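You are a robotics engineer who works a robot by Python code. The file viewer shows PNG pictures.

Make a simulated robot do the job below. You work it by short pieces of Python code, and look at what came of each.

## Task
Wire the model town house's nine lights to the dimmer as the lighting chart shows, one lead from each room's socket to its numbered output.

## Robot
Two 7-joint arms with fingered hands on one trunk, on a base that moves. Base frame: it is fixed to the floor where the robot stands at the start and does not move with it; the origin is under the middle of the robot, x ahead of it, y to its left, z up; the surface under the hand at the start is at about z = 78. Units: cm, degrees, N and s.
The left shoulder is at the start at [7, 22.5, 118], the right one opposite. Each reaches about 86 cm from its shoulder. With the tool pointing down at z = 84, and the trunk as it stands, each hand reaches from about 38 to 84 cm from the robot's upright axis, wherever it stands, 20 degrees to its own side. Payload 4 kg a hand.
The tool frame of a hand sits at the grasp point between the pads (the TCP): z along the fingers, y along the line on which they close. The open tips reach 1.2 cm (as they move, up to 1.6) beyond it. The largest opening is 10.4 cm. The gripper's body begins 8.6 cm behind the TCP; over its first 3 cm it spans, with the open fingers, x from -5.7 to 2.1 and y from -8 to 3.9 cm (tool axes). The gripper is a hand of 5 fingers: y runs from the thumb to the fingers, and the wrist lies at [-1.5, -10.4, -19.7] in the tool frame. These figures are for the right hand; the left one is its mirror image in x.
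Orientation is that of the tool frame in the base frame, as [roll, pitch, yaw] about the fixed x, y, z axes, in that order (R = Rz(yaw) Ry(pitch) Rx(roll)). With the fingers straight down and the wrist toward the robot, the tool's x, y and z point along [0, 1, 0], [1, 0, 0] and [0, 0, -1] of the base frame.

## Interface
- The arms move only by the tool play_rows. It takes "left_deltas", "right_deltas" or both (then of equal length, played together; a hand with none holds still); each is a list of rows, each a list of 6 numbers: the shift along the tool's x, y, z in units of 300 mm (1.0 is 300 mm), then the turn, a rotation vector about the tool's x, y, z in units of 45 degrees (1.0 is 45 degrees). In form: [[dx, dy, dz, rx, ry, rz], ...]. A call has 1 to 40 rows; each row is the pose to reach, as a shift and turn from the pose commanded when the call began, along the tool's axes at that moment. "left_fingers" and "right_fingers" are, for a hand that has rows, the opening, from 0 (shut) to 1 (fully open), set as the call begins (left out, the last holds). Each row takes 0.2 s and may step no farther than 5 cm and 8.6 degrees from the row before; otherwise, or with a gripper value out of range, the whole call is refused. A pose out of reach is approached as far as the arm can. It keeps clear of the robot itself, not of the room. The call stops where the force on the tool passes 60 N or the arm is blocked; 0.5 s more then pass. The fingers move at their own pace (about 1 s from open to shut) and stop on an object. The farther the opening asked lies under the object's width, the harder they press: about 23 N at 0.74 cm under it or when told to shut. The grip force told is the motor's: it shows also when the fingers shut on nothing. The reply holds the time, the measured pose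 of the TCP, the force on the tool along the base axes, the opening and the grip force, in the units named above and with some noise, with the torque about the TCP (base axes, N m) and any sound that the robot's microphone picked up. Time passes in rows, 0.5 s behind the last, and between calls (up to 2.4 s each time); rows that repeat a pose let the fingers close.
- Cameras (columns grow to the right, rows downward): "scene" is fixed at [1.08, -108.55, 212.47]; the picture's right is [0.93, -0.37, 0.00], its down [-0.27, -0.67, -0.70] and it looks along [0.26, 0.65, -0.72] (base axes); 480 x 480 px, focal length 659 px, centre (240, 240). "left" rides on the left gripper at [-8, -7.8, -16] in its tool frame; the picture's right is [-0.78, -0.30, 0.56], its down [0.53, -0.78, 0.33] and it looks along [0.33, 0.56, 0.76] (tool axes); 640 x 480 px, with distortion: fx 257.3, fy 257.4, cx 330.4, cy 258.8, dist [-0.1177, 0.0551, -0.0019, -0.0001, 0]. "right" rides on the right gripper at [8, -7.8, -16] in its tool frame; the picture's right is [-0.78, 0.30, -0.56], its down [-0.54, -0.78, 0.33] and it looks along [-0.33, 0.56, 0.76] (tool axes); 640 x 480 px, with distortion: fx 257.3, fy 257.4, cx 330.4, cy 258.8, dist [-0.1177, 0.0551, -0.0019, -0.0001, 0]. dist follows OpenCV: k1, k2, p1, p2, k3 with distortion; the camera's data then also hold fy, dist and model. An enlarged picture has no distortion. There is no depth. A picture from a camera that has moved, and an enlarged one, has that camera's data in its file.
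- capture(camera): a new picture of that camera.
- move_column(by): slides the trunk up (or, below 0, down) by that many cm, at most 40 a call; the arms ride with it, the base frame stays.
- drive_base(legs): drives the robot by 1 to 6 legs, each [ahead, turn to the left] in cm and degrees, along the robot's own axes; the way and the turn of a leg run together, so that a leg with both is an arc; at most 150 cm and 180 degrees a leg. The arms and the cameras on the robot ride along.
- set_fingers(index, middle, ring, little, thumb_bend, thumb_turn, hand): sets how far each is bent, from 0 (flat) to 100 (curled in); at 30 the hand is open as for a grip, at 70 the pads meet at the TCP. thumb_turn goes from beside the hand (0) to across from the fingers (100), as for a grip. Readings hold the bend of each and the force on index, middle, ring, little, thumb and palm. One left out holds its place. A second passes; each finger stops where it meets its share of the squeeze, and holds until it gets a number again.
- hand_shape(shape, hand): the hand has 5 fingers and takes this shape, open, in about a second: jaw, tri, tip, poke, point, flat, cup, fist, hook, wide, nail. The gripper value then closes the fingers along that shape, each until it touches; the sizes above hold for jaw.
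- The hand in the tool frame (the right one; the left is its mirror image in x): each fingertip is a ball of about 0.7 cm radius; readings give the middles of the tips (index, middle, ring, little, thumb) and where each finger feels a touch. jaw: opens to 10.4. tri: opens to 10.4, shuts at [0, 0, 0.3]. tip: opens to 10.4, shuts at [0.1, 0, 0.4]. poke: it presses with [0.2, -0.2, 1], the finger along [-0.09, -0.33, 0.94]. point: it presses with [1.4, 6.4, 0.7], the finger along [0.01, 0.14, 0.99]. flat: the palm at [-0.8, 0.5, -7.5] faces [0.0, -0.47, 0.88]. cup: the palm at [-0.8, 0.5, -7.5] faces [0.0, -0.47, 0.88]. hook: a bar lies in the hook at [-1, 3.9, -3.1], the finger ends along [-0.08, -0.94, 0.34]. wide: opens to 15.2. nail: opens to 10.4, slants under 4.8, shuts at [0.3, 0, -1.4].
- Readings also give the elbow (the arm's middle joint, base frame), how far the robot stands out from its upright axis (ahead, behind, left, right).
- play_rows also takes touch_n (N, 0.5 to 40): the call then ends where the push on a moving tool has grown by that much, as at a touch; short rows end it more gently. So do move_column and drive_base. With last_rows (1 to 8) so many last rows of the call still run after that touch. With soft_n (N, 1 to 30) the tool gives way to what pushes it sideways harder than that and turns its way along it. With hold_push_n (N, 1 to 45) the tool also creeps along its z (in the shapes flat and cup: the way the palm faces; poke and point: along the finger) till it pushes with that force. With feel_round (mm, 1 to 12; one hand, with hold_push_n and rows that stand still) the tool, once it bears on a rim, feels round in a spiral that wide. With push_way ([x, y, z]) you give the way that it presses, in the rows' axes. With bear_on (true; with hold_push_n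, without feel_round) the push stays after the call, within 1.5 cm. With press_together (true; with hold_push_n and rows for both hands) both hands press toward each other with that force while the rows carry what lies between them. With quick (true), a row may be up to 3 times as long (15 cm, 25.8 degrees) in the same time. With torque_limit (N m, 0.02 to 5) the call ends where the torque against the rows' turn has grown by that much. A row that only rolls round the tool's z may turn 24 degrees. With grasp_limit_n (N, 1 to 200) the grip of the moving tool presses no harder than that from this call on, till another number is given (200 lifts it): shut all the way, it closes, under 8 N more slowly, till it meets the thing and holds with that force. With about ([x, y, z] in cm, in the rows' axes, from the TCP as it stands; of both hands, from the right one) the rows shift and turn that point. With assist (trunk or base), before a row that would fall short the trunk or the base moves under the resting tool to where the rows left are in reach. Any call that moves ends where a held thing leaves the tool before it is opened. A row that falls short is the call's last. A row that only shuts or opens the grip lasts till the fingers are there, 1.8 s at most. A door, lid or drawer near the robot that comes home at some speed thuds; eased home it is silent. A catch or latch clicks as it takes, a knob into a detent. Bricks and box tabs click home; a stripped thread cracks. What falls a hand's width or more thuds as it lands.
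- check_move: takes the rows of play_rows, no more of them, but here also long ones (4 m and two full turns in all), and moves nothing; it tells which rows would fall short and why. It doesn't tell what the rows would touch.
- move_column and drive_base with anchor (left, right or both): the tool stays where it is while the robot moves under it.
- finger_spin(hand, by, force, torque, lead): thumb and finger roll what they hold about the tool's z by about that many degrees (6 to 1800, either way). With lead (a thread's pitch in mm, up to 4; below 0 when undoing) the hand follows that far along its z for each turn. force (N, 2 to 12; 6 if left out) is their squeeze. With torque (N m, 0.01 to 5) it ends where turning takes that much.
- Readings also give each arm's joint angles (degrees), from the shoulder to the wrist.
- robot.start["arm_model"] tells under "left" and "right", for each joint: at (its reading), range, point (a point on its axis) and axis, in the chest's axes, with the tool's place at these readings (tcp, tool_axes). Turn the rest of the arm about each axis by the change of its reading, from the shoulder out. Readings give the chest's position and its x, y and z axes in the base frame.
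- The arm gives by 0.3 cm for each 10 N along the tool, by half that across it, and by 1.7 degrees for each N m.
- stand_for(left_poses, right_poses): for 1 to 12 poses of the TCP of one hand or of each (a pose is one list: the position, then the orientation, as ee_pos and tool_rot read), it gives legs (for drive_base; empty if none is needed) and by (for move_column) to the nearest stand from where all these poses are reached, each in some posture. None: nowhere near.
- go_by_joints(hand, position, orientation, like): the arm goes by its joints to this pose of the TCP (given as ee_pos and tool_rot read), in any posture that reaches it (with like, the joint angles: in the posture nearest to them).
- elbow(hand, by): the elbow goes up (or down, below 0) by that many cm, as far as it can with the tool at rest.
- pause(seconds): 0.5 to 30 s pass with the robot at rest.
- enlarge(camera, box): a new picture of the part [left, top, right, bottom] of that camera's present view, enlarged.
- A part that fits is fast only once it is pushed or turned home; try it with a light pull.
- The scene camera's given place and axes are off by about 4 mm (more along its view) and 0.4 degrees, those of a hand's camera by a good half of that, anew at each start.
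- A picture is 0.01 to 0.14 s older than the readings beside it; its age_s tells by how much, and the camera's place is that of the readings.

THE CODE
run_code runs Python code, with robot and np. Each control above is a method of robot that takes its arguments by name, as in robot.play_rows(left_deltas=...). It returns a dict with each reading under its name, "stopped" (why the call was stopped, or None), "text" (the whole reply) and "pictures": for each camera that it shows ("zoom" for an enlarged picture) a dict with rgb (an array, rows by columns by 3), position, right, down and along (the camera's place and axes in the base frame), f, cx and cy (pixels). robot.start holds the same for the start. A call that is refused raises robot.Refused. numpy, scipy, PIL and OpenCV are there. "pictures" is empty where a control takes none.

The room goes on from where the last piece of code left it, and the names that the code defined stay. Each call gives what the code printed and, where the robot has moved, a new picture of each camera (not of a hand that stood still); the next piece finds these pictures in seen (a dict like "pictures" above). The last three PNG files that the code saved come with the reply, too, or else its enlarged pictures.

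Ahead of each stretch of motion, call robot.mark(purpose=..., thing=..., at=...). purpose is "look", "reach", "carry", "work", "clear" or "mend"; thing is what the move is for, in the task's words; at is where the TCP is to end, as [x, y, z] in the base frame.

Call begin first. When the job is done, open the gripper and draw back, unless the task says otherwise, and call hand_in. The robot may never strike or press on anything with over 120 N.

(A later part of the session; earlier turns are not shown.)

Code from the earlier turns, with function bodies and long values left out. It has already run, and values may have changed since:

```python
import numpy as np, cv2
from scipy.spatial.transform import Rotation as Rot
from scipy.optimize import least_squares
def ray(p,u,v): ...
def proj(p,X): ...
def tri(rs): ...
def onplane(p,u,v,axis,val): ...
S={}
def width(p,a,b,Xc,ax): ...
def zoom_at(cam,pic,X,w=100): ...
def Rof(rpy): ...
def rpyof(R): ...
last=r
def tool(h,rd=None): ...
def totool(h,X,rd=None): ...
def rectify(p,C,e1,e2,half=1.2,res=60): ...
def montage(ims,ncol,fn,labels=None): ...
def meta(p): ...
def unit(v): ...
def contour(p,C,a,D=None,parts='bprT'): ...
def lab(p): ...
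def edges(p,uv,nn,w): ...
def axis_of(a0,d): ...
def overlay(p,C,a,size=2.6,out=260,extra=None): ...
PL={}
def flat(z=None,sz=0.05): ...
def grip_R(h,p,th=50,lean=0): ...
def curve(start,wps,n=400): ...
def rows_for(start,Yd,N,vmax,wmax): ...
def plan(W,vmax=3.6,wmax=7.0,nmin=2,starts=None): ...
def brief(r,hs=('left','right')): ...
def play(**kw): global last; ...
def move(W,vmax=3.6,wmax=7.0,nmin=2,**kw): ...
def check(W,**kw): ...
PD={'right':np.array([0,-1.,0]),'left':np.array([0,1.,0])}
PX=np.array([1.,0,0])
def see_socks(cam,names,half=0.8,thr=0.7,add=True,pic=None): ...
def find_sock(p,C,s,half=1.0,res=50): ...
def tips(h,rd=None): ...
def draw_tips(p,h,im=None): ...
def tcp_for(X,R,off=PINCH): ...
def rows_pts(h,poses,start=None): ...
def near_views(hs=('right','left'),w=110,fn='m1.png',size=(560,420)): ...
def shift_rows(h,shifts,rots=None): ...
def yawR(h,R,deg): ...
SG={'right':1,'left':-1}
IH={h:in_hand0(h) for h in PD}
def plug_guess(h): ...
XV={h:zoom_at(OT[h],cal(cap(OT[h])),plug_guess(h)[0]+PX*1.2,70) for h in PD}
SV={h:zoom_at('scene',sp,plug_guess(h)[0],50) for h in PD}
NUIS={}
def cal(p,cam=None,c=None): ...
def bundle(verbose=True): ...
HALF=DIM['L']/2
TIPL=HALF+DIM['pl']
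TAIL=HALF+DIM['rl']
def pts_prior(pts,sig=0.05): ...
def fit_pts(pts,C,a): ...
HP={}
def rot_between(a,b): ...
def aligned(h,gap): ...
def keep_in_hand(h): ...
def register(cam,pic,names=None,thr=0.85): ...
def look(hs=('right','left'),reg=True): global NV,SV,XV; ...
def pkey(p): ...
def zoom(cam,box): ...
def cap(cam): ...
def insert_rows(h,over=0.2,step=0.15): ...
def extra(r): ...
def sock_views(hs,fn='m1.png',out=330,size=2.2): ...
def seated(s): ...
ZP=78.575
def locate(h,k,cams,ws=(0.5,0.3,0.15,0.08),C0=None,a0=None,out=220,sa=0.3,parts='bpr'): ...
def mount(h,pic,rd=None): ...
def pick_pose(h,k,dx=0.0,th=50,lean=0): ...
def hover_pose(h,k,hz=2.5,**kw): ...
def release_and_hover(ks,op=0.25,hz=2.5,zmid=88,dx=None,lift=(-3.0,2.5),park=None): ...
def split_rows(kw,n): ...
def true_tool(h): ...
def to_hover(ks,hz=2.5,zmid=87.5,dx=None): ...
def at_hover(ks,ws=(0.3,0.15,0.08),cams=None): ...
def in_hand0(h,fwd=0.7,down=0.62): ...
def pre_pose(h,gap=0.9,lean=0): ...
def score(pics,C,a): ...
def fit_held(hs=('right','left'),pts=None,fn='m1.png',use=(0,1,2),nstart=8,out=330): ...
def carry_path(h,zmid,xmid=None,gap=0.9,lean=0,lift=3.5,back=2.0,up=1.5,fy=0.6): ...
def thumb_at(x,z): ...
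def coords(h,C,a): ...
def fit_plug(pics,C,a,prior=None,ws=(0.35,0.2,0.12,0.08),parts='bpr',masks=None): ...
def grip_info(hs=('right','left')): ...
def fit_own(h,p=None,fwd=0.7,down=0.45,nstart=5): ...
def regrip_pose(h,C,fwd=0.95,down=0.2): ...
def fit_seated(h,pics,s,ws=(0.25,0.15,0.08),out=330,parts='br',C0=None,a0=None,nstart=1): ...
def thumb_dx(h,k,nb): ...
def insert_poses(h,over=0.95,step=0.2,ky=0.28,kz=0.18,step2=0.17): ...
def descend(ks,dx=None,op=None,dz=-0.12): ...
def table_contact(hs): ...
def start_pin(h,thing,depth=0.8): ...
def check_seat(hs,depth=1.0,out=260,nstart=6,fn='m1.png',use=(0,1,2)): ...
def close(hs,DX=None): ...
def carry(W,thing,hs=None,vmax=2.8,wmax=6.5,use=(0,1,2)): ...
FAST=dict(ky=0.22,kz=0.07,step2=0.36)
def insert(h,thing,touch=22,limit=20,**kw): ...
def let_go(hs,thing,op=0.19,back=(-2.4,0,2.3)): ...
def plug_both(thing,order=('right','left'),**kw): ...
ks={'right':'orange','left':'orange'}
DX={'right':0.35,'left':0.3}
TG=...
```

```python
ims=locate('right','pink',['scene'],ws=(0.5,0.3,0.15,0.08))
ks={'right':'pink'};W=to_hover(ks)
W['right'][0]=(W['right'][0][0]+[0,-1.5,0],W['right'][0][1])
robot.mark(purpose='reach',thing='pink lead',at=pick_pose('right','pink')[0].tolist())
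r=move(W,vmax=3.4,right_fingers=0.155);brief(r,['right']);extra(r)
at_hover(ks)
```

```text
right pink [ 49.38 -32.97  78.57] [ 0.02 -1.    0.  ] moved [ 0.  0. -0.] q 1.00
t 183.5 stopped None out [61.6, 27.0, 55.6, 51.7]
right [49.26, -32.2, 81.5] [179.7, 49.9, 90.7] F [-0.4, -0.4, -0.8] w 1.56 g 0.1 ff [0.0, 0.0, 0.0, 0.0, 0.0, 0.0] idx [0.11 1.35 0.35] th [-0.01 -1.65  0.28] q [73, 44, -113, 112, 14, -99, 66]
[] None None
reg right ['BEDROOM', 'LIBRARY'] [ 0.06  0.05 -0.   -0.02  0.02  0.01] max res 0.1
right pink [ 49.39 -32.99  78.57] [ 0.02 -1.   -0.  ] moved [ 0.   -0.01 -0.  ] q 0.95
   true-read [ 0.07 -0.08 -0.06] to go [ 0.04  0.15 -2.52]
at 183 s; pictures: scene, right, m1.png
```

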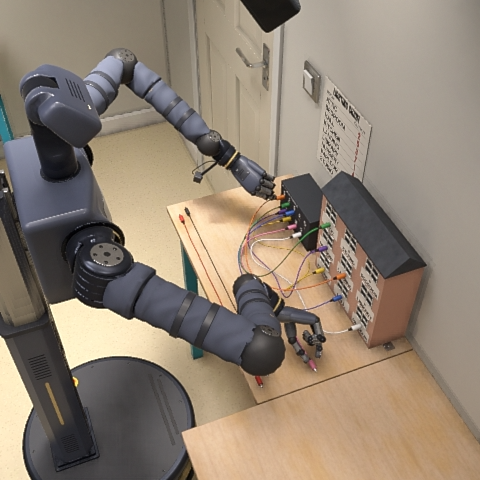

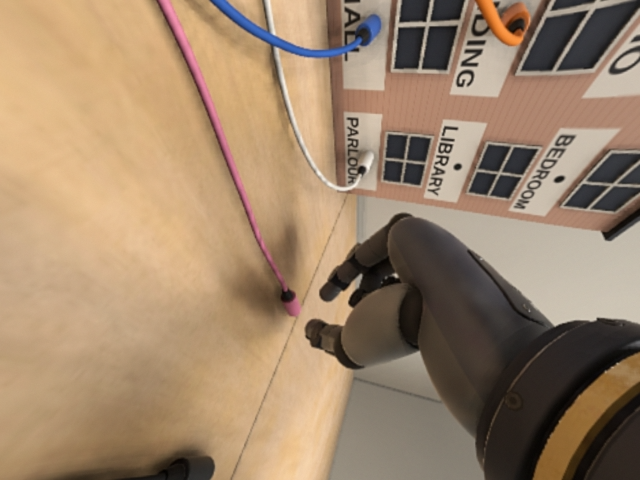

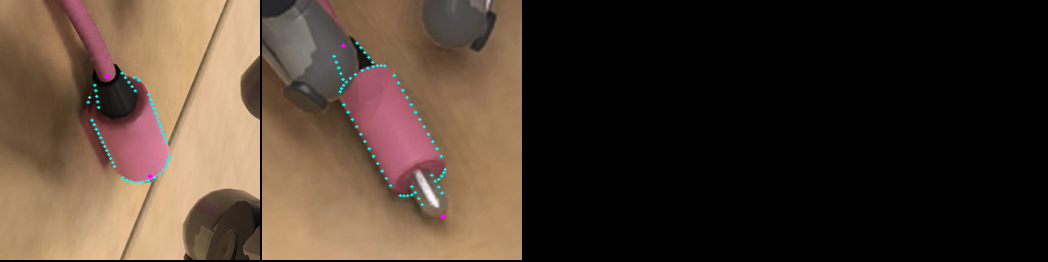

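```python
def table_contact(hs):
    ok=True
    for h in hs:
        t=last.get(h+'_touch') or [None]*5;p,R=tool(h)
        for i in (0,4):
            if t[i] is not None and last[h+'_finger forces'][i]>1.0:
                z=(p+R@np.array(t[i]))[2]
                if z>78.4: ok=False;print(h,'finger',i,'touches at z %.2f'%z)
    return ok
DX={'right':0.1}
r=descend(ks,dx=DX,dz=0.02)
if table_contact(list(ks)) and close(list(ks),DX):
    TG['right']='STUDIO';IH['right']=in_hand0('right',0.82,0.52)
    W={'right':carry_path('right',92.5,51.5,up=0.0,back=2.5,lift=4,fy=0.55)}
    carry(W,'pink lead',vmax=2.8)
else: NV=near_views(['right'])
```

```text
t 185.2 stopped None out [61.6, 27.0, 55.6, 51.0]
right [49.49, -32.03, 79.06] [179.7, 50.0, 90.7] F [-0.1, 0.0, 3.1] w 1.56 g 0.1 ff [1.1, 0.0, 0.0, 0.0, 1.4, 0.0] idx [-0.01  1.49  0.37] th [-0.16 -1.59  0.36] q [70, 43, -114, 108, 13, -98, 67]
[] None [[0.3, 1.61, 1.13], None, None, None, [0.32, -1.84, 1.21]]
t 186.3 stopped None out [61.6, 27.0, 55.6, 51.0]
right [49.55, -31.84, 79.07] [179.4, 49.9, 90.5] F [1.5, 0.0, 5.5] w 0.61 g 6.0 ff [10.1, 0.0, 0.0, 0.0, 5.4, 0.0] idx [0.03 1.24 0.48] th [ 0.06 -1.05  0.25] q [70, 43, -114, 108, 12, -98, 68]
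right tips apart 2.29 | f0 N 10.1 down 67 fwd 29 deg | f4 N 5.4 down -1 fwd 14 deg
grip ok True
t 190.9 stopped None out [62.0, 27.0, 55.6, 56.0]
right [60.39, -19.06, 98.58] [-179.5, 51.5, -177.7] F [0.3, 0.3, -0.5] w 0.29 g 4.4 ff [5.1, 0.0, 0.1, 0.1, 5.0, 0.0] idx [0.06 1.08 0.51] th [-0.01 -1.08  0.24] q [121, 52, -141, 109, 34, 0, 2]
[] None [[0.07, 0.61, 0.5], None, None, None, [0.09, -0.53, 0.47]]
right tips apart 2.16 | f0 N 5.1 down 0 fwd -2 deg | f4 N 5.0 down 22 fwd 11 deg
reg right ['d5', 'BEDROOM', 'LIBRARY'] [ 0.06  0.04 -0.04 -0.    0.03  0.  ] max res 0.1
reg left ['d4', 'd5', 'STUDIO', 'LIBRARY'] [ 0.14  0.05 -0.03  0.04  0.05 -0.  ] max res 0.5
right a [ 1.   -0.    0.06] q 0.95 tip-socket [-0.82 -0.28 -0.07] in hand [-0.24  0.02  1.04] [-0.67 -0.03  0.74] scores [32.0, 32.0, 31.7, 29.5, 23.5]
right fwd 0.95 side 0.02 down 0.49 yaw -1.9 pitch -2.0
at 191 s; pictures: scene, right, m1.png
```

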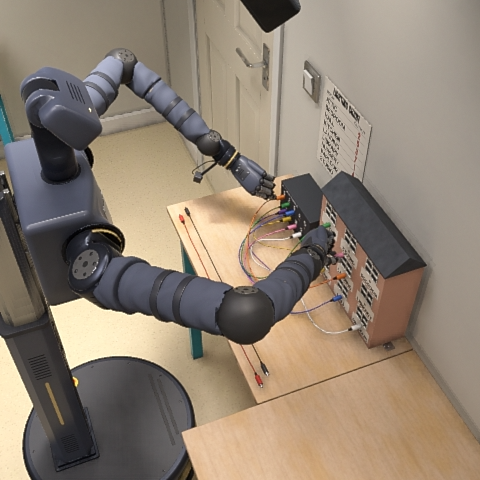

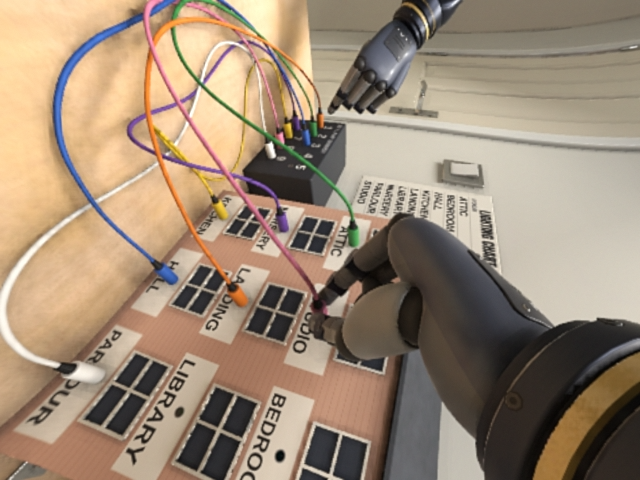

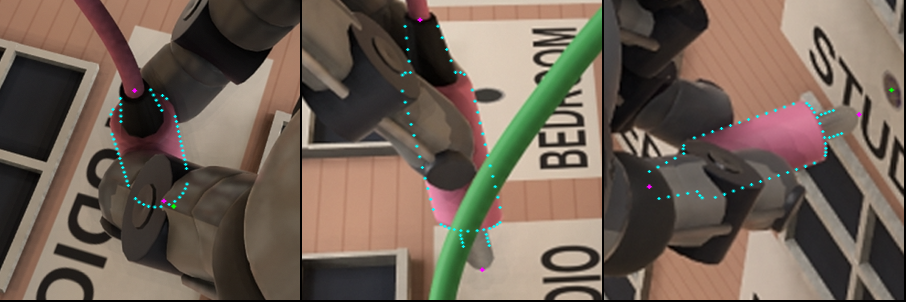

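```python
t=robot.check_move(right_deltas=insert_poses('right',**FAST)[0])['text'];print(t[:80])
if t.startswith('every row'): done=plug_both('pink lead',order=('right',))
```

```text
every row is in reach
right fingertips at the last pose, as now bent (base frame
t 193.4 stopped None out [64.0, 27.0, 55.6, 52.6]
right [62.55, -18.61, 99.06] [-179.7, 48.0, -177.3] F [-10.5, 1.3, 1.9] w 0.26 g 19.8 ff [19.1, 0.1, 0.0, 0.0, 17.8, 0.1] idx [0.04 0.96 0.43] th [ 0.28 -0.85  0.27] q [125, 44, -148, 102, 34, 8, 11]
['heard: snap'] None [[0.22, 0.65, 0.5], None, None, None, [0.42, -0.4, 0.47]]
right tips apart 1.81 | f0 N 19.1 down 31 fwd -11 deg | f4 N 17.8 down 28 fwd 8 deg
let go ['right'] None []
snapped ['right']
reg right ['d4', 'BEDROOM', 'LIBRARY'] [ 0.09  0.01  0.08 -0.02  0.11  0.04] max res 0.3
reg left ['d4', 'd5', 'BEDROOM', 'LIBRARY'] [ 0.13  0.05 -0.05  0.03  0.05 -0.01] max res 0.5
STUDIO front-socket [ 0.03  0.01 -0.01] axis [ 1.   -0.04  0.02] q 0.96
   fwd 3.10 side -0.10 down 2.99 yaw -4.4 pitch -2.8
at 195 s; pictures: scene, right, m1.png
```

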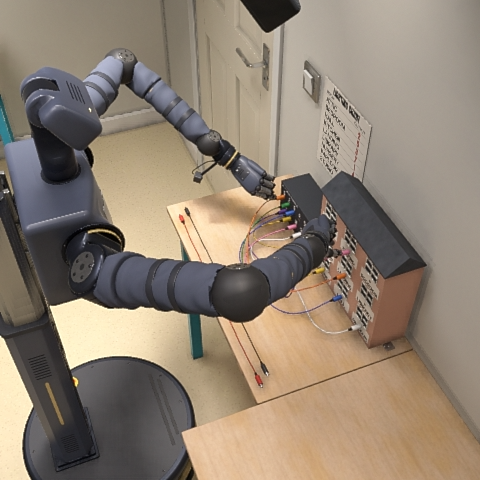

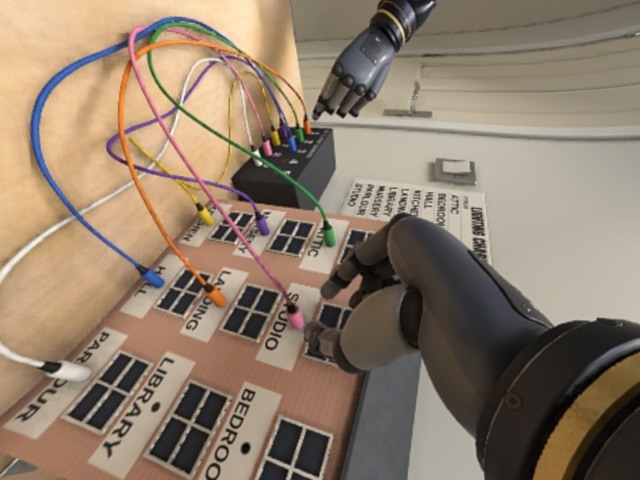

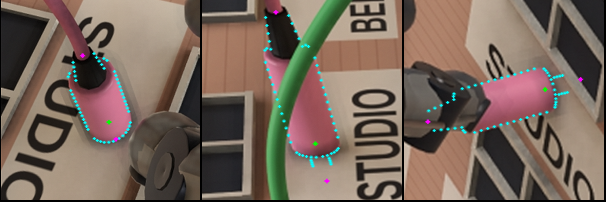

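```python
ims=locate('right','black',['scene'],ws=(0.4,0.25,0.15,0.08))+locate('left','black',['scene'],ws=(0.4,0.25,0.15,0.08))
ks={'right':'black','left':'black'};W=to_hover(ks,dx={'right':0.15,'left':0.15})
W['right'][0]=(W['right'][0][0]+[0,-3,0],W['right'][0][1]);W['left'][0]=(W['left'][0][0]+[0,1.5,0],W['left'][0][1])
t=robot.check_move(**plan(W,vmax=3.6))['text'];print(t.split('left fingertips')[0][:500])
if t.startswith('every row'):
    robot.mark(purpose='reach',thing='black lead',at=pick_pose('right','black')[0].tolist())
    r=move(W,vmax=3.6,left_fingers=0.155,right_fingers=0.155);brief(r);extra(r)
    at_hover(ks,cams={'right':['right']})
```

```text
right black [ 38.27 -29.77  78.57] [ 0. -1.  0.] moved [-0.23 -0.01 -0.  ] q 0.95
left black [38.34 28.92 78.57] [ 0.  1. -0.] moved [-0.18 -0.04 -0.  ] q 0.96
right hand would fall short: row 8, 9, 10, 11, 12, 13, 14, 15, 16 (row 8: joint 4, 5 at its end (1 is at the shoulder); short by 1.1 cm and 3.0 degrees; another posture of the arm reaches the last pose; with assist the robot looks for a place from which the rows are in reach)
at 195 s; pictures: scene, 2005_zoom.png, 2007_zoom.png
```

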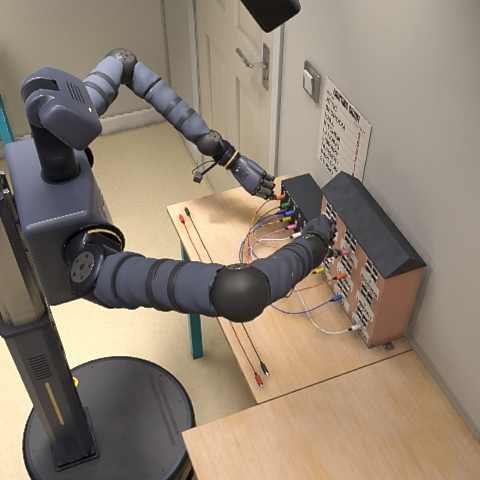

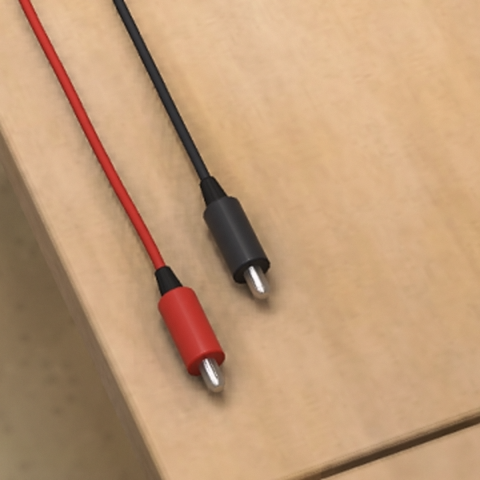

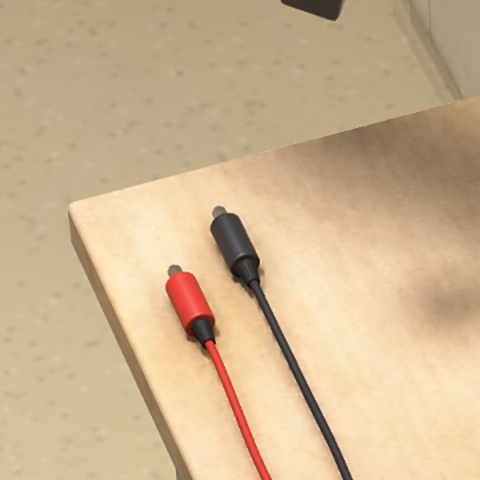

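```python
def chk(W,**kw):
    t=robot.check_move(**plan(W,**kw))['text'];return t.split('left fingertips')[0].split('right fingertips')[0].strip()[:260]
W0=to_hover(ks,dx={'right':0.15,'left':0.15});W0['left'][0]=(W0['left'][0][0]+[0,1.5,0],W0['left'][0][1])
R1=W0['right'][-1][1];cands={}
for mid,yw in [((52,-28,93),50),((52,-29,91),35),((50,-29,90),30),((54,-28,93),30)]:
    W=dict(W0);W['right']=[(np.array(mid,float),yawR('right',R1,yw))]+W0['right'][1:]
    cands[mid]=W;print(mid,yw,chk(W,vmax=3.6))
```

```text
(52, -28, 93) 50 right hand would fall short: row 8, 9, 10, 11, 12, 13, 14, 15, 16 (row 8: joint 5, 7 at its end (1 is at the shoulder); short by 1.2 cm and 4.0 degrees; another posture of the arm reaches the last pose; with assist the robot looks for a place from which the ro
(52, -29, 91) 35 right hand would fall short: row 9, 10, 11, 12, 13, 14, 15, 16, 17 (row 9: joint 5, 7 at its end (1 is at the shoulder); short by 1.9 cm and 6.0 degrees; another posture of the arm reaches the last pose; with assist the robot looks for a place from which the r
(50, -29, 90) 30 right hand would fall short: row 9, 10, 11, 12, 13, 14, 15, 16, 17 (row 9: joint 5, 7 at its end (1 is at the shoulder); short by 2.0 cm and 6.0 degrees; another posture of the arm reaches the last pose; with assist the robot looks for a place from which the r
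(54, -28, 93) 30 right hand would fall short: row 9, 10, 11, 12, 13, 14, 15, 16, 17, 18 (row 9: joint 5, 7 at its end (1 is at the shoulder); short by 1.0 cm and 4.0 degrees; another posture of the arm reaches the last pose; with assist the robot looks for a place from which t
at 195 s; pictures: scene
```

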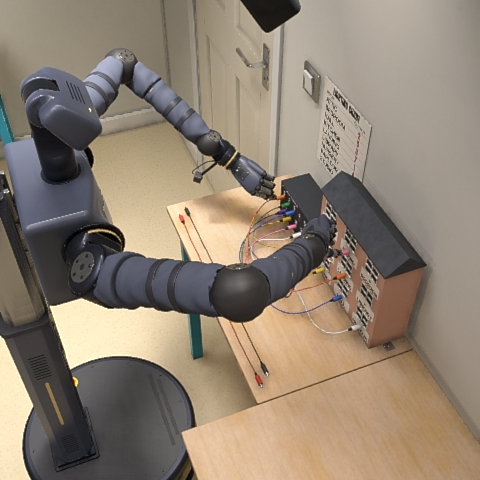

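```python
print(last['right_joint angles'],tool('right')[0])
cands={}
for i,wp in enumerate([[((56,-20,99),60),((48,-25,91),30)],[((57,-19.5,100),65),((49,-25,92),25)],[((53,-22,97),45)],[((57,-19,100),55),((48,-25,91),20)],[((51,-23,95),35)]]):
    W=dict(W0);W['right']=[(np.array(m,float),yawR('right',R1,yw)) for m,yw in wp]+W0['right'][1:]
    cands[i]=W;print(i,chk(W,vmax=3.6),len(plan(W,vmax=3.6)['right_deltas']))
```

```text
[129.7, 47.7, -147.8, 108.9, 0.6, 4.2, 43.9] [ 60.29 -18.55 101.36]
0 right hand would fall short: row 8, 9, 10, 11, 12, 13, 14, 15, 16, 17 (row 8: joint 5, 7 at its end (1 is at the shoulder); short by 0.7 cm and 2.0 degrees; another posture of the arm reaches the last pose; with assist the robot looks for a place from which th 17
1 right hand would fall short: row 8, 9, 10, 11, 12, 13, 14, 15, 16, 17 (row 8: joint 5, 7 at its end (1 is at the shoulder); short by 1.0 cm and 4.0 degrees; another posture of the arm reaches the last pose; with assist the robot looks for a place from which th 17
2 right hand would fall short: row 8, 9, 10, 11, 12, 13, 14, 15, 16, 17 (row 8: joint 5, 7 at its end (1 is at the shoulder); short by 0.5 cm and 2.0 degrees; another posture of the arm reaches the last pose; with assist the robot looks for a place from which th 17
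3 right hand would fall short: row 9, 10, 11, 12, 13, 14, 15, 16, 17, 18 (row 9: joint 5, 7 at its end (1 is at the shoulder); short by 2.4 cm and 7.0 degrees; another posture of the arm reaches the last pose; with assist the robot looks for a place from which t 18
4 right hand would fall short: row 8, 9, 10, 11, 12, 13, 14, 15, 16, 17 (row 8: joint 5, 7 at its end (1 is at the shoulder); short by 0.9 cm and 3.0 degrees; another posture of the arm reaches the last pose; with assist the robot looks for a place from which th 17
at 195 s; pictures: scene
```

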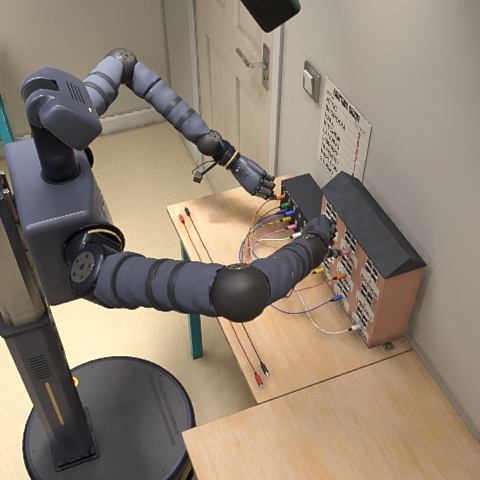

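```python
def Ry(h,yw,th=50,lean=0):
    return grip_R(h,Rot.from_euler('z',yw*SG[h],degrees=True).apply(PD[h]),th,lean)
good=[]
for m in [(56,-20,98),(55,-17,100),(56,-22,96),(54,-20,101)]:
    for yw in (75,62):
        for th in (42,50,58):
            W=dict(W0);W['right']=[(np.array(m,float),Ry('right',yw,th)),(np.array([47,-25.5,90.]),Ry('right',30))]+W0['right'][1:]
            t=chk({'right':W['right']},vmax=3.6)
            if t.startswith('every'): good.append((m,yw,th,W))
print([g[:3] for g in good])
```

```text
[((56, -20, 98), 75, 58), ((56, -22, 96), 75, 58), ((56, -22, 96), 62, 58)]
at 195 s; pictures: scene
```

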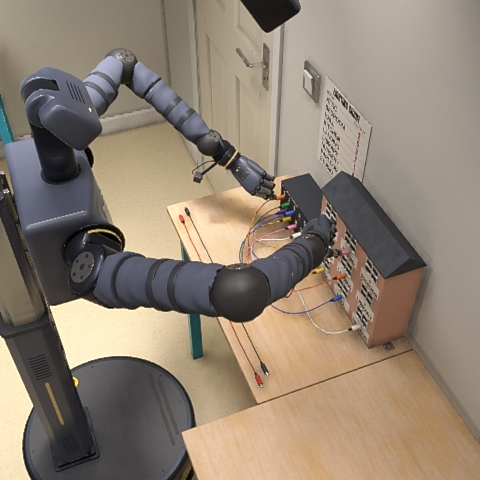

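```python
good=[]
for m in [(56,-25,99),(55,-24,100),(55,-26,97),(53,-23,99),(54,-22,100)]:
    for yw in (72,60):
        for th in (60,66):
            W=dict(W0);W['right']=[(np.array(m,float),Ry('right',yw,th)),(np.array([46.5,-27.5,90.]),Ry('right',28,53))]+W0['right'][1:]
            t=chk({'right':W['right']},vmax=3.6)
            if t.startswith('every'): good.append((m,yw,th,W))
print([g[:3] for g in good])
```

```text
[((56, -25, 99), 72, 66), ((54, -22, 100), 72, 66)]
at 195 s; pictures: scene
```

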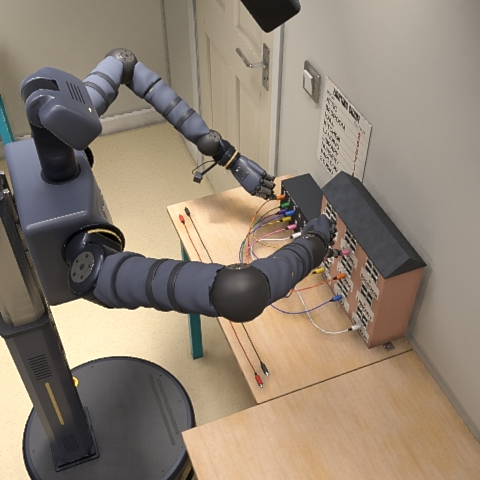

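```python
AM=robot.start['arm_model']
def fk(h,q):
    m=AM[h];R=np.eye(3);t=np.zeros(3)
    for i in range(7):
        ax=np.array(m['axis'][i]);p=np.array(m['point'][i]);Q=Rot.from_rotvec(unit(ax)*np.radians(q[i]-m['at'][i])).as_matrix()
        t=R@(p-Q@p)+t;R=R@Q
    return R@np.array(m['tcp'])+t+np.array(last['chest position']),R@np.array(m['tool_axes']).T
def ik(h,p,R,q0):
    lo,hi=np.array(AM[h]['range']).T
    f=lambda q:np.concatenate([(fk(h,q)[0]-p)*10,np.degrees(Rot.from_matrix(fk(h,q)[1]@R.T).as_rotvec())*5,(q-q0)*0.02])
    s=least_squares(f,np.clip(q0,lo+2.1,hi-2.1),bounds=(lo+2,hi-2));return s.x,np.abs(s.fun[:6]).max()
q0=np.array(last['right_joint angles']);print(fk('right',q0)[0],tool('right')[0])
pT,RT=hover_pose('right','black',hz=4.3,dx=0.15)
q1,e=ik('right',pT,RT,np.array([72,41,-120,123,16,-110,78.]));print(q1,e)
for s in np.linspace(0,1,11):
    p,R=fk('right',q0+(q1-q0)*s);print(round(s,1),p,rpyof(R).round(0),'knuckle',p+R@[1.5,4,-8],'littlePIP',p+R@[-5.5,2,-4.3],'cam',p+R@[8,-7.8,-16])
```

```text
[ 60.25 -18.57 101.43] [ 60.29 -18.55 101.36]
[  86.24   33.1  -136.14  130.55   29.07 -113.     94.44] 0.008003479604212771
0.0 [ 60.25 -18.57 101.43] [-180.   48. -178.] knuckle [ 53.14 -14.8  105.63] littlePIP [ 60.63 -16.52 108.39] cam [ 43.28 -26.97 106.18]
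0.1 [ 60.41 -18.59  98.51] [177.  45. 169.] knuckle [ 54.31 -13.84 103.23] littlePIP [ 61.48 -17.   105.51] cam [ 42.44 -24.05 103.79]
0.2 [ 59.97 -18.99  95.51] [175.  42. 158.] knuckle [ 55.04 -13.41 100.69] littlePIP [ 61.61 -17.91 102.5 ] cam [ 41.55 -21.33 101.52]
0.3 [ 58.89 -19.71  92.54] [175.  39. 147.] knuckle [ 55.28 -13.49  98.06] littlePIP [ 60.99 -19.16  99.47] cam [ 40.61 -18.87  99.32]
0.4 [ 57.19 -20.71  89.74] [176.  37. 137.] knuckle [ 54.95 -14.03  95.45] littlePIP [ 59.59 -20.65  96.59] cam [ 39.61 -16.72  97.2 ]
0.5 [ 54.9  -21.93  87.23] [177.  36. 128.] knuckle [ 54.02 -14.96  92.96] littlePIP [ 57.47 -22.29  94.02] cam [ 38.51 -14.93  95.16]
0.6 [ 52.11 -23.31  85.16] [179.  36. 120.] knuckle [ 52.51 -16.19  90.75] littlePIP [ 54.71 -23.96  91.91] cam [ 37.27 -13.52  93.21]
0.7 [ 48.91 -24.78  83.64] [-179.   38.  112.] knuckle [ 50.48 -17.6   88.96] littlePIP [ 51.45 -25.58  90.4 ] cam [ 35.86 -12.5   91.39]
0.8 [ 45.45 -26.25  82.78] [-178.   41.  104.] knuckle [ 48.02 -19.09  87.72] littlePIP [ 47.86 -27.04  89.59] cam [ 34.28 -11.86  89.77]
0.9 [ 41.89 -27.66  82.64] [-178.   45.   97.] knuckle [ 45.28 -20.54  87.12] littlePIP [ 44.12 -28.26  89.52] cam [ 32.51 -11.55  88.41]
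1.0 [ 38.42 -28.92  83.22] [-180.   50.   90.] knuckle [ 42.41 -21.83  87.22] littlePIP [ 40.42 -29.16  90.2 ] cam [ 30.61 -11.53  87.38]
at 195 s; pictures: none, as the robot has not moved
```

```python
W=good[0][3];kw=plan(W,vmax=3.6);print(len(kw['right_deltas']),robot.check_move(**kw)['text'][:30])
kw.update(left_fingers=0.155,right_fingers=0.155)
A_,B_=split_rows(kw,10)
robot.mark(purpose='reach',thing='black lead',at=pick_pose('right','black')[0].tolist())
r=play(**A_);brief(r);extra(r)
if r['stopped'] is None and r['right_joint angles'][5]<0:
    W2={h:[W[h][-2],W[h][-1]] for h in PD}
    t=chk(W2,vmax=3.4);print(t)
    if t.startswith('every'):
        r=move(W2,vmax=3.4);brief(r);extra(r);at_hover(ks,cams={'right':['right']})
```

```text
18 every row is in reach
left fin
t 198.2 stopped None out [52.6, 27.0, 56.5, 57.7]
left [45.0, 24.89, 88.41] [179.9, -50.1, 51.1] F [-0.5, 0.4, 0.0] w 1.51 g 0.0 ff [0.0, 0.1, 0.0, 0.1, 0.0, 0.0] idx [0.   1.48 0.38] th [-0.08 -1.64  0.33] q [83, 57, -122, 139, -2, -85, 48]
right [50.11, -26.81, 93.7] [177.9, 57.6, 131.7] F [0.1, -0.1, 0.5] w 1.48 g 0.1 ff [0.0, 0.1, 0.1, 0.1, 0.1, 0.0] idx [0.12 1.39 0.35] th [ 0.   -1.6   0.38] q [91, 61, -121, 137, -1, -76, 38]
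[] None None
every row is in reach
t 200.8 stopped None out [42.8, 27.0, 48.1, 49.2]
left [38.52, 28.36, 81.37] [-179.8, -49.9, 89.7] F [0.0, 0.5, 0.4] w 1.51 g 0.1 ff [0.0, 0.0, 0.0, 0.0, 0.1, 0.0] idx [0.   1.48 0.38] th [-0.08 -1.64  0.33] q [78, 36, -130, 127, 22, -115, 89]
right [38.3, -28.98, 81.18] [-179.7, 49.8, 90.2] F [0.3, 0.0, -0.4] w 1.48 g 0.0 ff [0.0, 0.0, 0.0, 0.0, 0.0, 0.0] idx [0.12 1.39 0.35] th [ 0.   -1.6   0.38] q [76, 38, -128, 128, 20, -115, 87]
[] None None
reg right ['BEDROOM', 'LIBRARY'] [ 0.07  0.14 -0.02 -0.07  0.07  0.03] max res 0.3
right black [ 38.25 -29.73  78.58] [ 0.01 -1.   -0.  ] moved [-0.02  0.04  0.  ] q 0.98
   true-read [-0.05  0.03 -0.02] to go [-0.    0.07 -2.24]
reg left [] [0. 0. 0. 0. 0. 0.] max res 0.0
left black [38.55 29.24 78.58] [ 0.01  1.   -0.  ] moved [0.21 0.32 0.01] q 1.00
   true-read [ 0.03  0.09 -0.1 ] to go [-0.01 -0.06 -2.35]
at 201 s; pictures: scene, right, left, m1.png
```

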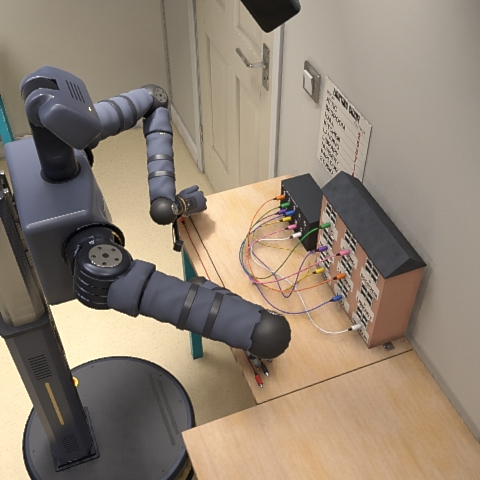

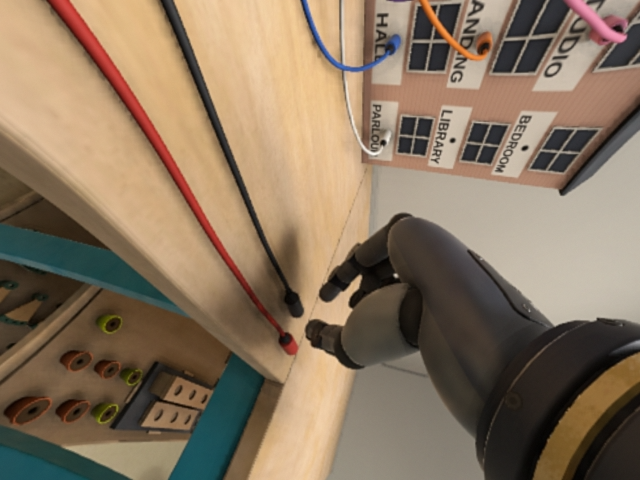

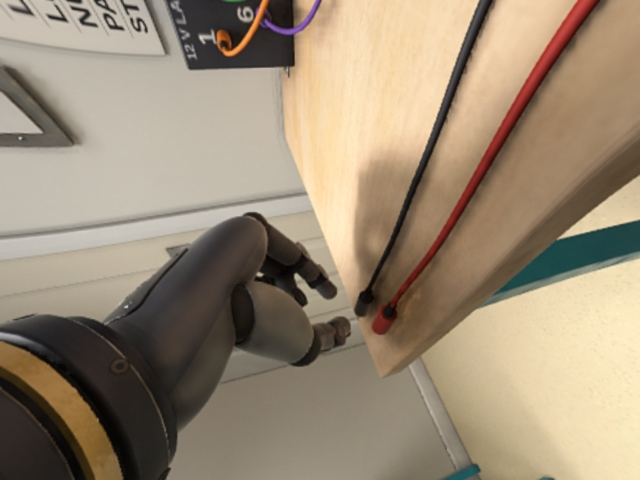

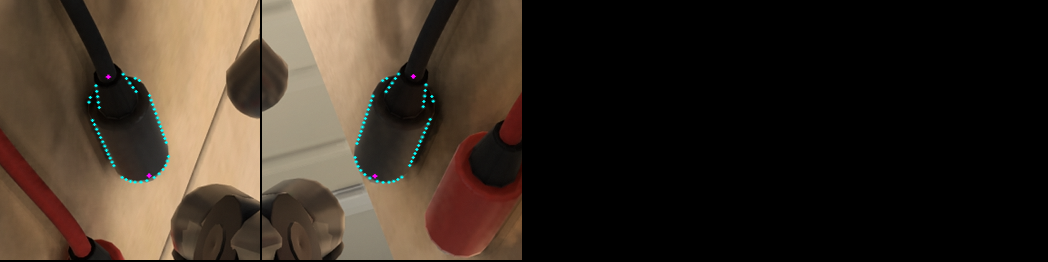

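```python
def register_plugs(cam,known):
    pic=cap(cam);key=pkey(pic);NUIS[key]=np.zeros(6);got=[]
    for C,a in known:
        z=zoom_at(cam,cal(pic),C,100);q=cal(z);d=unit(C-q['position'])
        C2,a2,qq=fit_plug([q],C,a,prior=lambda C_,a_:list((a_-a)/0.03)+[((C_-C)@d)/0.05],ws=(0.3,0.15,0.08),parts='br')
        if qq>0.85: got.append((C,meta(z),proj(q,C2)))
        print('  lm',C,C2-C,round(qq,2))
    def res(n):
        NUIS[key]=n;out=[n/0.1]
        for C,z,uv in got:
            c=cal(z);out.append((proj(c,C)-uv)/c['f']*((C-c['position'])@c['along'])/0.04)
        return np.concatenate(out)
    NUIS[key]=least_squares(res,np.zeros(6)).x;print('reg',cam,NUIS[key])
PL['left','black']=(np.array([38.34,28.92,ZP]),PD['left'])
register_plugs('left',[PL['left','black'],PL['left','red'],(S['d1']-PX*HALF,PX)])
print(pick_pose('left','black')[0]-true_tool('left')[0])
W={h:[(pick_pose(h,'black')[0],pick_pose(h,'black')[1])] for h in PD}
TG={'right':'LIBRARY','left':'d4'}
for h in PD: IH[h]=in_hand0(h,0.82,0.5)
def carry_black():
    return {'right':carry_path('right',90.5,48,up=0.6,back=2.5,lift=5,fy=0.5),'left':carry_path('left',93,47,up=2.5,back=2.0,lift=7,fy=0.5,lean=-12)}
Wc=carry_black()
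print(chk({h:W[h]+Wc[h] for h in PD},vmax=3.2))
```

```text
lm [38.34 28.92 78.58] [0.07 0.01 0.12] 1.0
  lm [35.83 26.58 78.55] [0.1  0.01 0.12] 1.0
  lm [63.14 17.74 85.18] [-0.01  0.01  0.11] 0.92
reg left [ 0.12  0.03 -0.05 -0.    0.04  0.01]
[-0.13 -0.35 -2.24]
every row is in reach
at 201 s; pictures: scene, 2083_zoom.png, 2084_zoom.png, 2085_zoom.png
```

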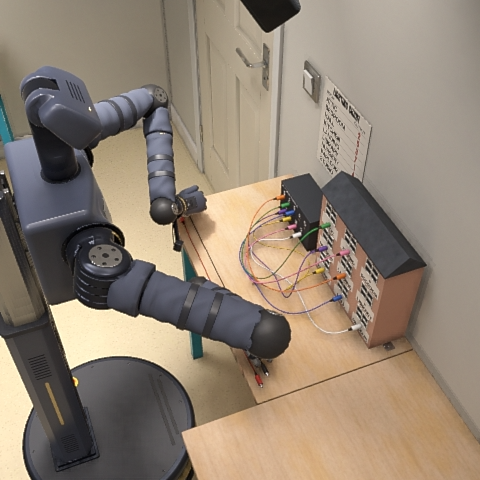

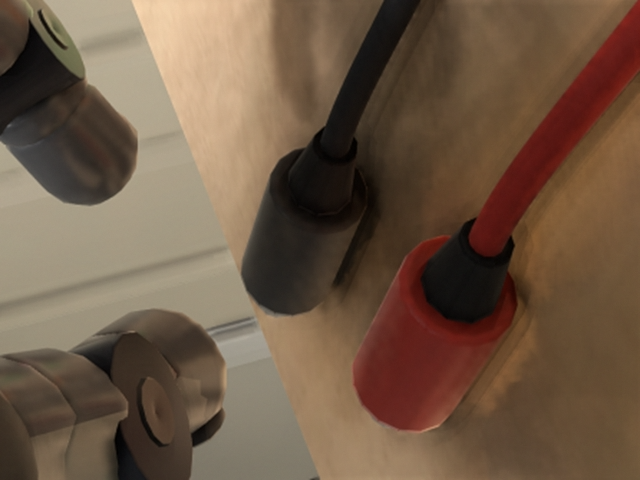

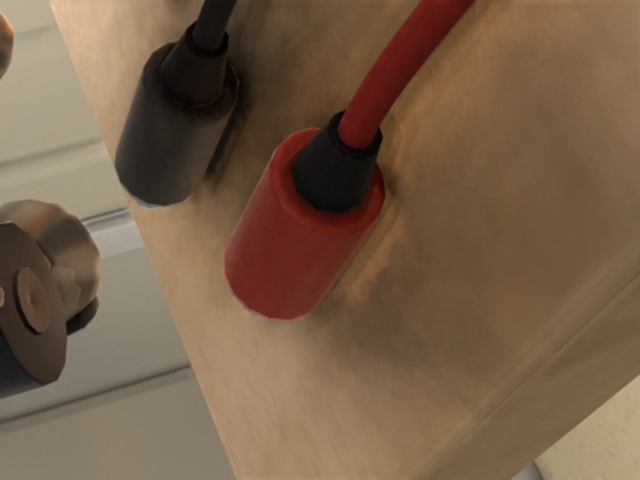

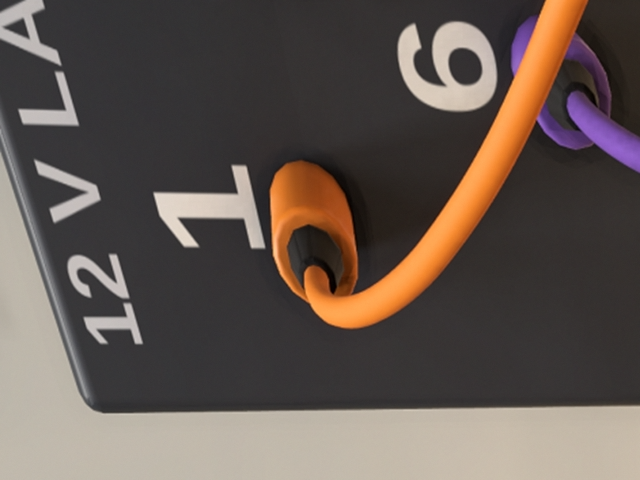

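```python
DX={'right':0.15,'left':0.25}
r=descend(ks,dx=DX,dz=0.02)
if table_contact(list(ks)) and close(list(ks),DX):
    for h in PD: IH[h]=in_hand0(h,0.82,0.5)
    carry(carry_black(),'black lead',vmax=3.2)
else: NV=near_views()
```

```text
t 202.8 stopped None out [42.9, 27.0, 47.2, 48.6]
right [38.49, -28.68, 79.04] [-179.7, 49.8, 90.2] F [0.4, -0.4, 0.1] w 1.48 g 0.1 ff [0.7, 0.0, 0.0, 0.1, 0.0, 0.0] idx [0.12 1.39 0.35] th [ 0.   -1.6   0.38] q [73, 36, -128, 124, 18, -114, 87]
left [38.66, 27.9, 78.97] [180.0, -50.0, 90.2] F [-0.1, -0.2, 0.8] w 1.51 g 0.1 ff [0.4, 0.0, 0.0, 0.0, 0.0, 0.0] idx [0.06 1.54 0.41] th [-0.08 -1.64  0.33] q [75, 34, -130, 123, 22, -114, 90]
[] [[-0.31, 1.81, 1.34], None, None, None, None] [[0.43, 1.56, 1.2], None, None, None, None]
t 204.4 stopped None out [42.9, 27.0, 47.2, 48.6]
right [38.44, -28.76, 79.14] [-179.9, 49.9, 90.1] F [0.6, -0.2, 4.1] w 0.24 g 6.1 ff [9.7, 0.0, 0.1, 0.1, 6.7, 0.0] idx [0.18 1.13 0.48] th [ 0.12 -0.93  0.34] q [73, 36, -128, 124, 18, -114, 87]
left [38.61, 27.88, 79.02] [179.8, -50.0, 90.5] F [2.2, -0.3, 3.2] w 0.43 g 6.1 ff [9.4, 0.1, 0.1, 0.1, 6.0, 0.0] idx [-0.06  1.16  0.51] th [ 0.   -1.12  0.27] q [75, 34, -130, 123, 21, -114, 90]
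right tips apart 2.06 | f0 N 9.7 down 36 fwd 43 deg | f4 N 6.7 down 4 fwd 6 deg
left tips apart 2.28 | f0 N 9.4 down 39 fwd 27 deg | f4 N 6.0 down 18 fwd 1 deg
grip ok True
t 208.9 stopped None out [62.0, 27.0, 46.4, 59.2]
right [60.41, -28.7, 90.1] [179.7, 51.5, -178.3] F [-0.2, 0.4, -0.5] w 0.35 g 9.5 ff [9.2, 0.0, 0.1, 0.0, 9.3, 0.0] idx [0.1  1.08 0.38] th [ 0.12 -0.93  0.34] q [102, 65, -131, 98, 1, 13, 18]
left [60.17, 7.39, 85.85] [-161.1, -49.5, -16.6] F [-1.2, 0.5, 0.4] w 0.23 g 4.6 ff [4.9, 0.1, 0.1, 0.0, 4.6, 0.0] idx [-0.1   0.98  0.48] th [-0.15 -1.21  0.29] q [95, 32, -128, 103, 13, -25, 17]
[] [[-0.15, 0.49, 0.46], None, None, None, [-0.2, -0.65, 0.52]] [[0.13, 0.59, 0.54], None, None, None, [0.2, -0.52, 0.54]]
right tips apart 2.01 | f0 N 9.2 down 14 fwd 12 deg | f4 N 9.3 down 25 fwd 14 deg
left tips apart 2.19 | f0 N 4.9 down 3 fwd -6 deg | f4 N 4.6 down 18 fwd 14 deg
reg right ['d4', 'd5'] [-0.05  0.04  0.03 -0.04 -0.04 -0.01] max res 0.1
reg left ['BEDROOM', 'LIBRARY'] [ 0.05  0.03  0.02 -0.04  0.03  0.02] max res 0.3
right a [1.   0.   0.03] q 0.93 tip-socket [-0.82  0.02 -0.18] in hand [-0.09  0.06  1.15] [-0.65 -0.03  0.76] scores [29.1, 28.9, 28.0, 21.2, 20.2]
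left a [ 0.99 -0.07  0.13] q 0.87 tip-socket [-0.94 -0.03  0.18] in hand [ 0.28 -0.07  1.29] [0.73 0.01 0.68] scores [14.0, 12.9, 12.8, 12.3, 12.3]
right fwd 0.94 side 0.06 down 0.67 yaw -1.6 pitch -0.3
left fwd 1.17 side -0.07 down 0.62 yaw 0.8 pitch -6.8
at 209 s; pictures: scene, right, left, m1.png
```

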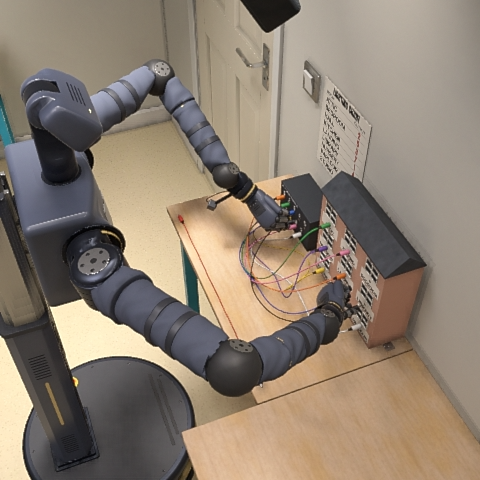

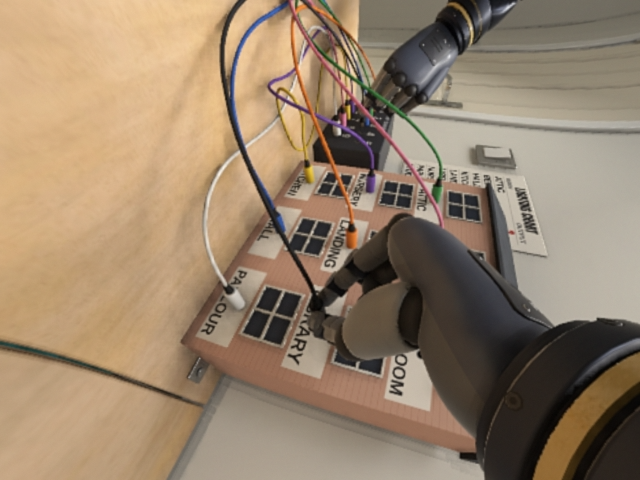

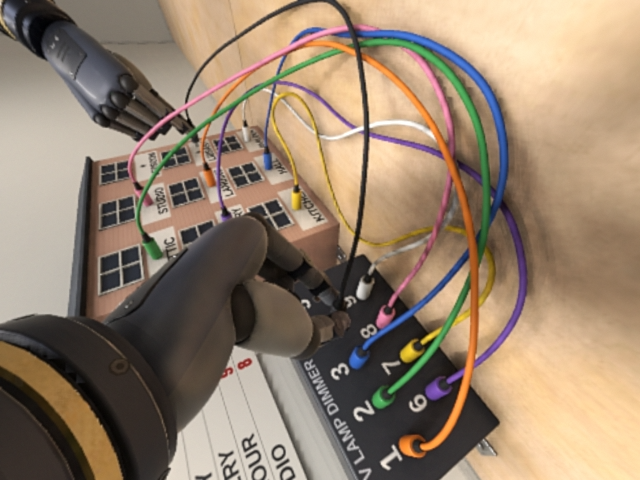

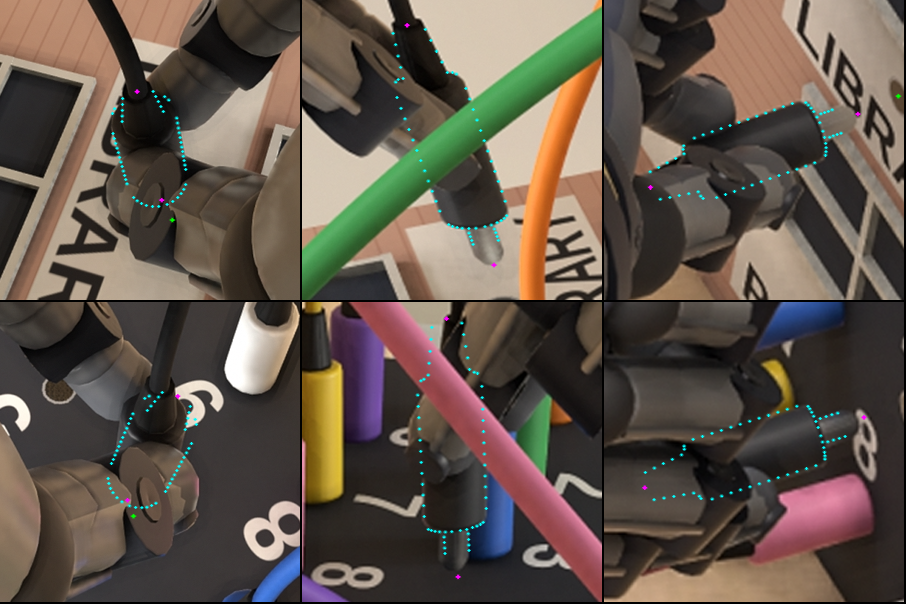

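```python
def bright(p,g=0.55): return (255*(p['rgb']/255.)**g).astype(np.uint8)
montage([bright(NV['left'])[60:420,140:500],bright(XV['left'])[60:420,140:500],bright(SV['left'])[60:420,60:420]],3,'m1.png')
```

```text
at 209 s; pictures: m1.png
```

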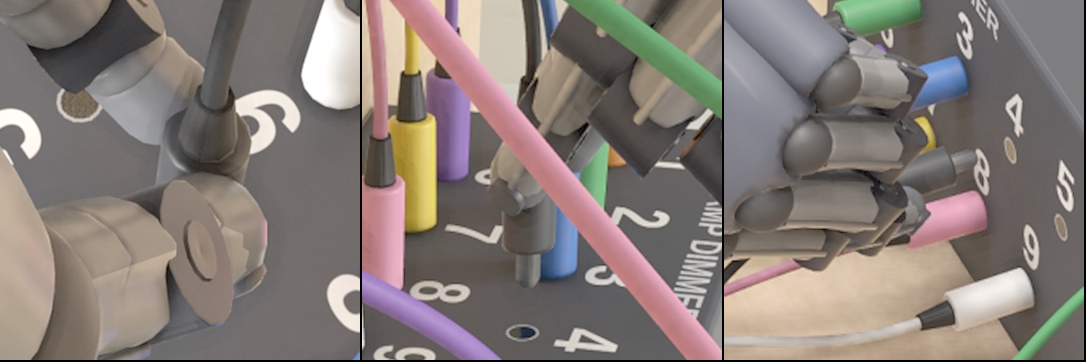

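```python
pts={'left':[(cal(NV['left']),-TAIL,np.array([214+140,98+60.])),(cal(XV['left']),TIPL,np.array([528-362+140,287+60.])),(cal(XV['left']),-TAIL,np.array([535-362+140,79+60.])),(cal(SV['left']),TIPL,np.array([977-724+60,157+60.]))]}
for D in (NV,XV,SV):
    D['left']=dict(D['left']);D['left']['rgb']=bright(D['left'],0.6);D['left'].pop('_lab',None)
IH['left']=in_hand0('left',1.0,0.55)
fit_held(['left'],pts=pts,nstart=5,out=300);print(coords('left',*HP['left']))
```

```text
pts res [-0.05  0.03 -0.01  0.01 -0.05 -0.03  0.   -0.01]
left a [1.   0.   0.04] q 0.81 tip-socket [-0.97  0.09  0.02] in hand [ 0.29 -0.04  1.21] [ 0.65 -0.04  0.76] scores [14.4, 14.2, 14.1, 14.0, 13.2]
fwd 1.12 side -0.04 down 0.56 yaw -2.5 pitch -0.6
at 209 s; pictures: m1.png
```

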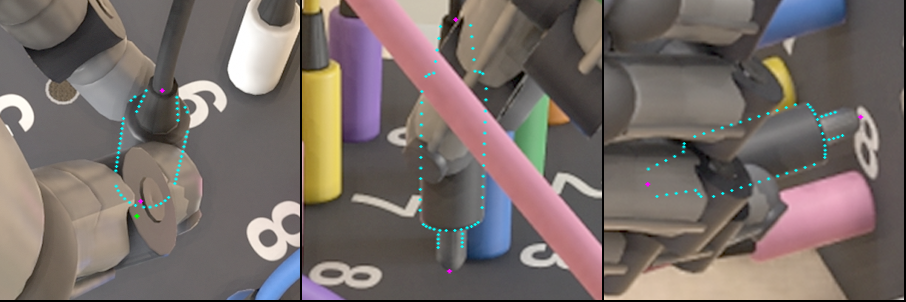

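```python
old=HP['right'];HPl=HP['left']
look(['right']);fit_held(['right'],nstart=5,out=220,fn='m2.png');print(coords('right',*HP['right']),HP['right'][0]-old[0])
if np.linalg.norm(HP['right'][0]-old[0])<0.25 and np.linalg.norm(HP['right'][1]-old[1])<0.08:
    done=plug_both('black lead')
```

```text
reg right ['d4', 'd5'] [-0.05  0.04  0.03 -0.04 -0.04 -0.01] max res 0.1
reg left ['BEDROOM', 'LIBRARY'] [ 0.05  0.03  0.03 -0.03  0.04  0.01] max res 0.1
right a [1.   0.   0.04] q 0.91 tip-socket [-0.82  0.01 -0.17] in hand [-0.1   0.05  1.15] [-0.65 -0.03  0.76] scores [29.1, 29.0, 28.0, 21.1, 19.8]
fwd 0.94 side 0.05 down 0.66 yaw -1.7 pitch -0.6 [-0.   -0.01  0.01]
t 211.4 stopped None out [64.1, 27.0, 46.4, 57.7]
right [62.58, -28.67, 90.63] [180.0, 49.2, -177.9] F [-13.0, 0.2, 2.0] w 0.36 g 20.0 ff [19.7, 0.1, 0.1, 0.0, 18.6, 0.1] idx [0.05 0.89 0.4 ] th [ 0.3  -0.82  0.31] q [104, 59, -134, 92, 2, 17, 23]
['heard: snap'] [[-0.22, 0.52, 0.47], None, None, None, [-0.17, -0.6, 0.53]] [[0.29, 0.62, 0.49], None, None, None, [0.45, -0.4, 0.4]]
right tips apart 1.71 | f0 N 19.7 down 42 fwd -18 deg | f4 N 18.6 down 22 fwd -4 deg
let go ['right'] None []
t 215.5 stopped None out [64.0, 27.0, 44.7, 59.0]
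left [62.59, 7.41, 86.0] [-162.6, -47.4, -16.1] F [-9.9, -0.9, 0.9] w 0.32 g 20.1 ff [18.2, 0.0, 0.1, 0.0, 18.4, 0.1] idx [-0.23  0.9   0.38] th [-0.18 -0.95  0.39] q [98, 28, -131, 97, 20, -17, 16]
['heard: snap'] [[-0.28, 0.62, 0.41], None, None, None, [-0.33, -0.48, 0.44]] None
left tips apart 1.85 | f0 N 18.2 down 12 fwd -2 deg | f4 N 18.4 down 17 fwd -7 deg
let go ['left'] None []
snapped ['right', 'left']
reg right [] [0. 0. 0. 0. 0. 0.] max res 0.0
reg left ['BEDROOM'] [-0.02  0.05  0.01 -0.04 -0.01 -0.03] max res 0.1
LIBRARY front-socket [ 0.    0.   -0.08] axis [1.   0.02 0.07] q 0.90
   fwd 3.13 side -0.01 down 3.11 yaw -0.5 pitch -4.5
d4 front-socket [ 0.04  0.07 -0.06] axis [1.   0.02 0.02] q 0.94
   fwd 3.15 side 0.30 down 2.98 yaw -3.8 pitch -1.2
at 217 s; pictures: scene, right, left, m2.png, m1.png
```

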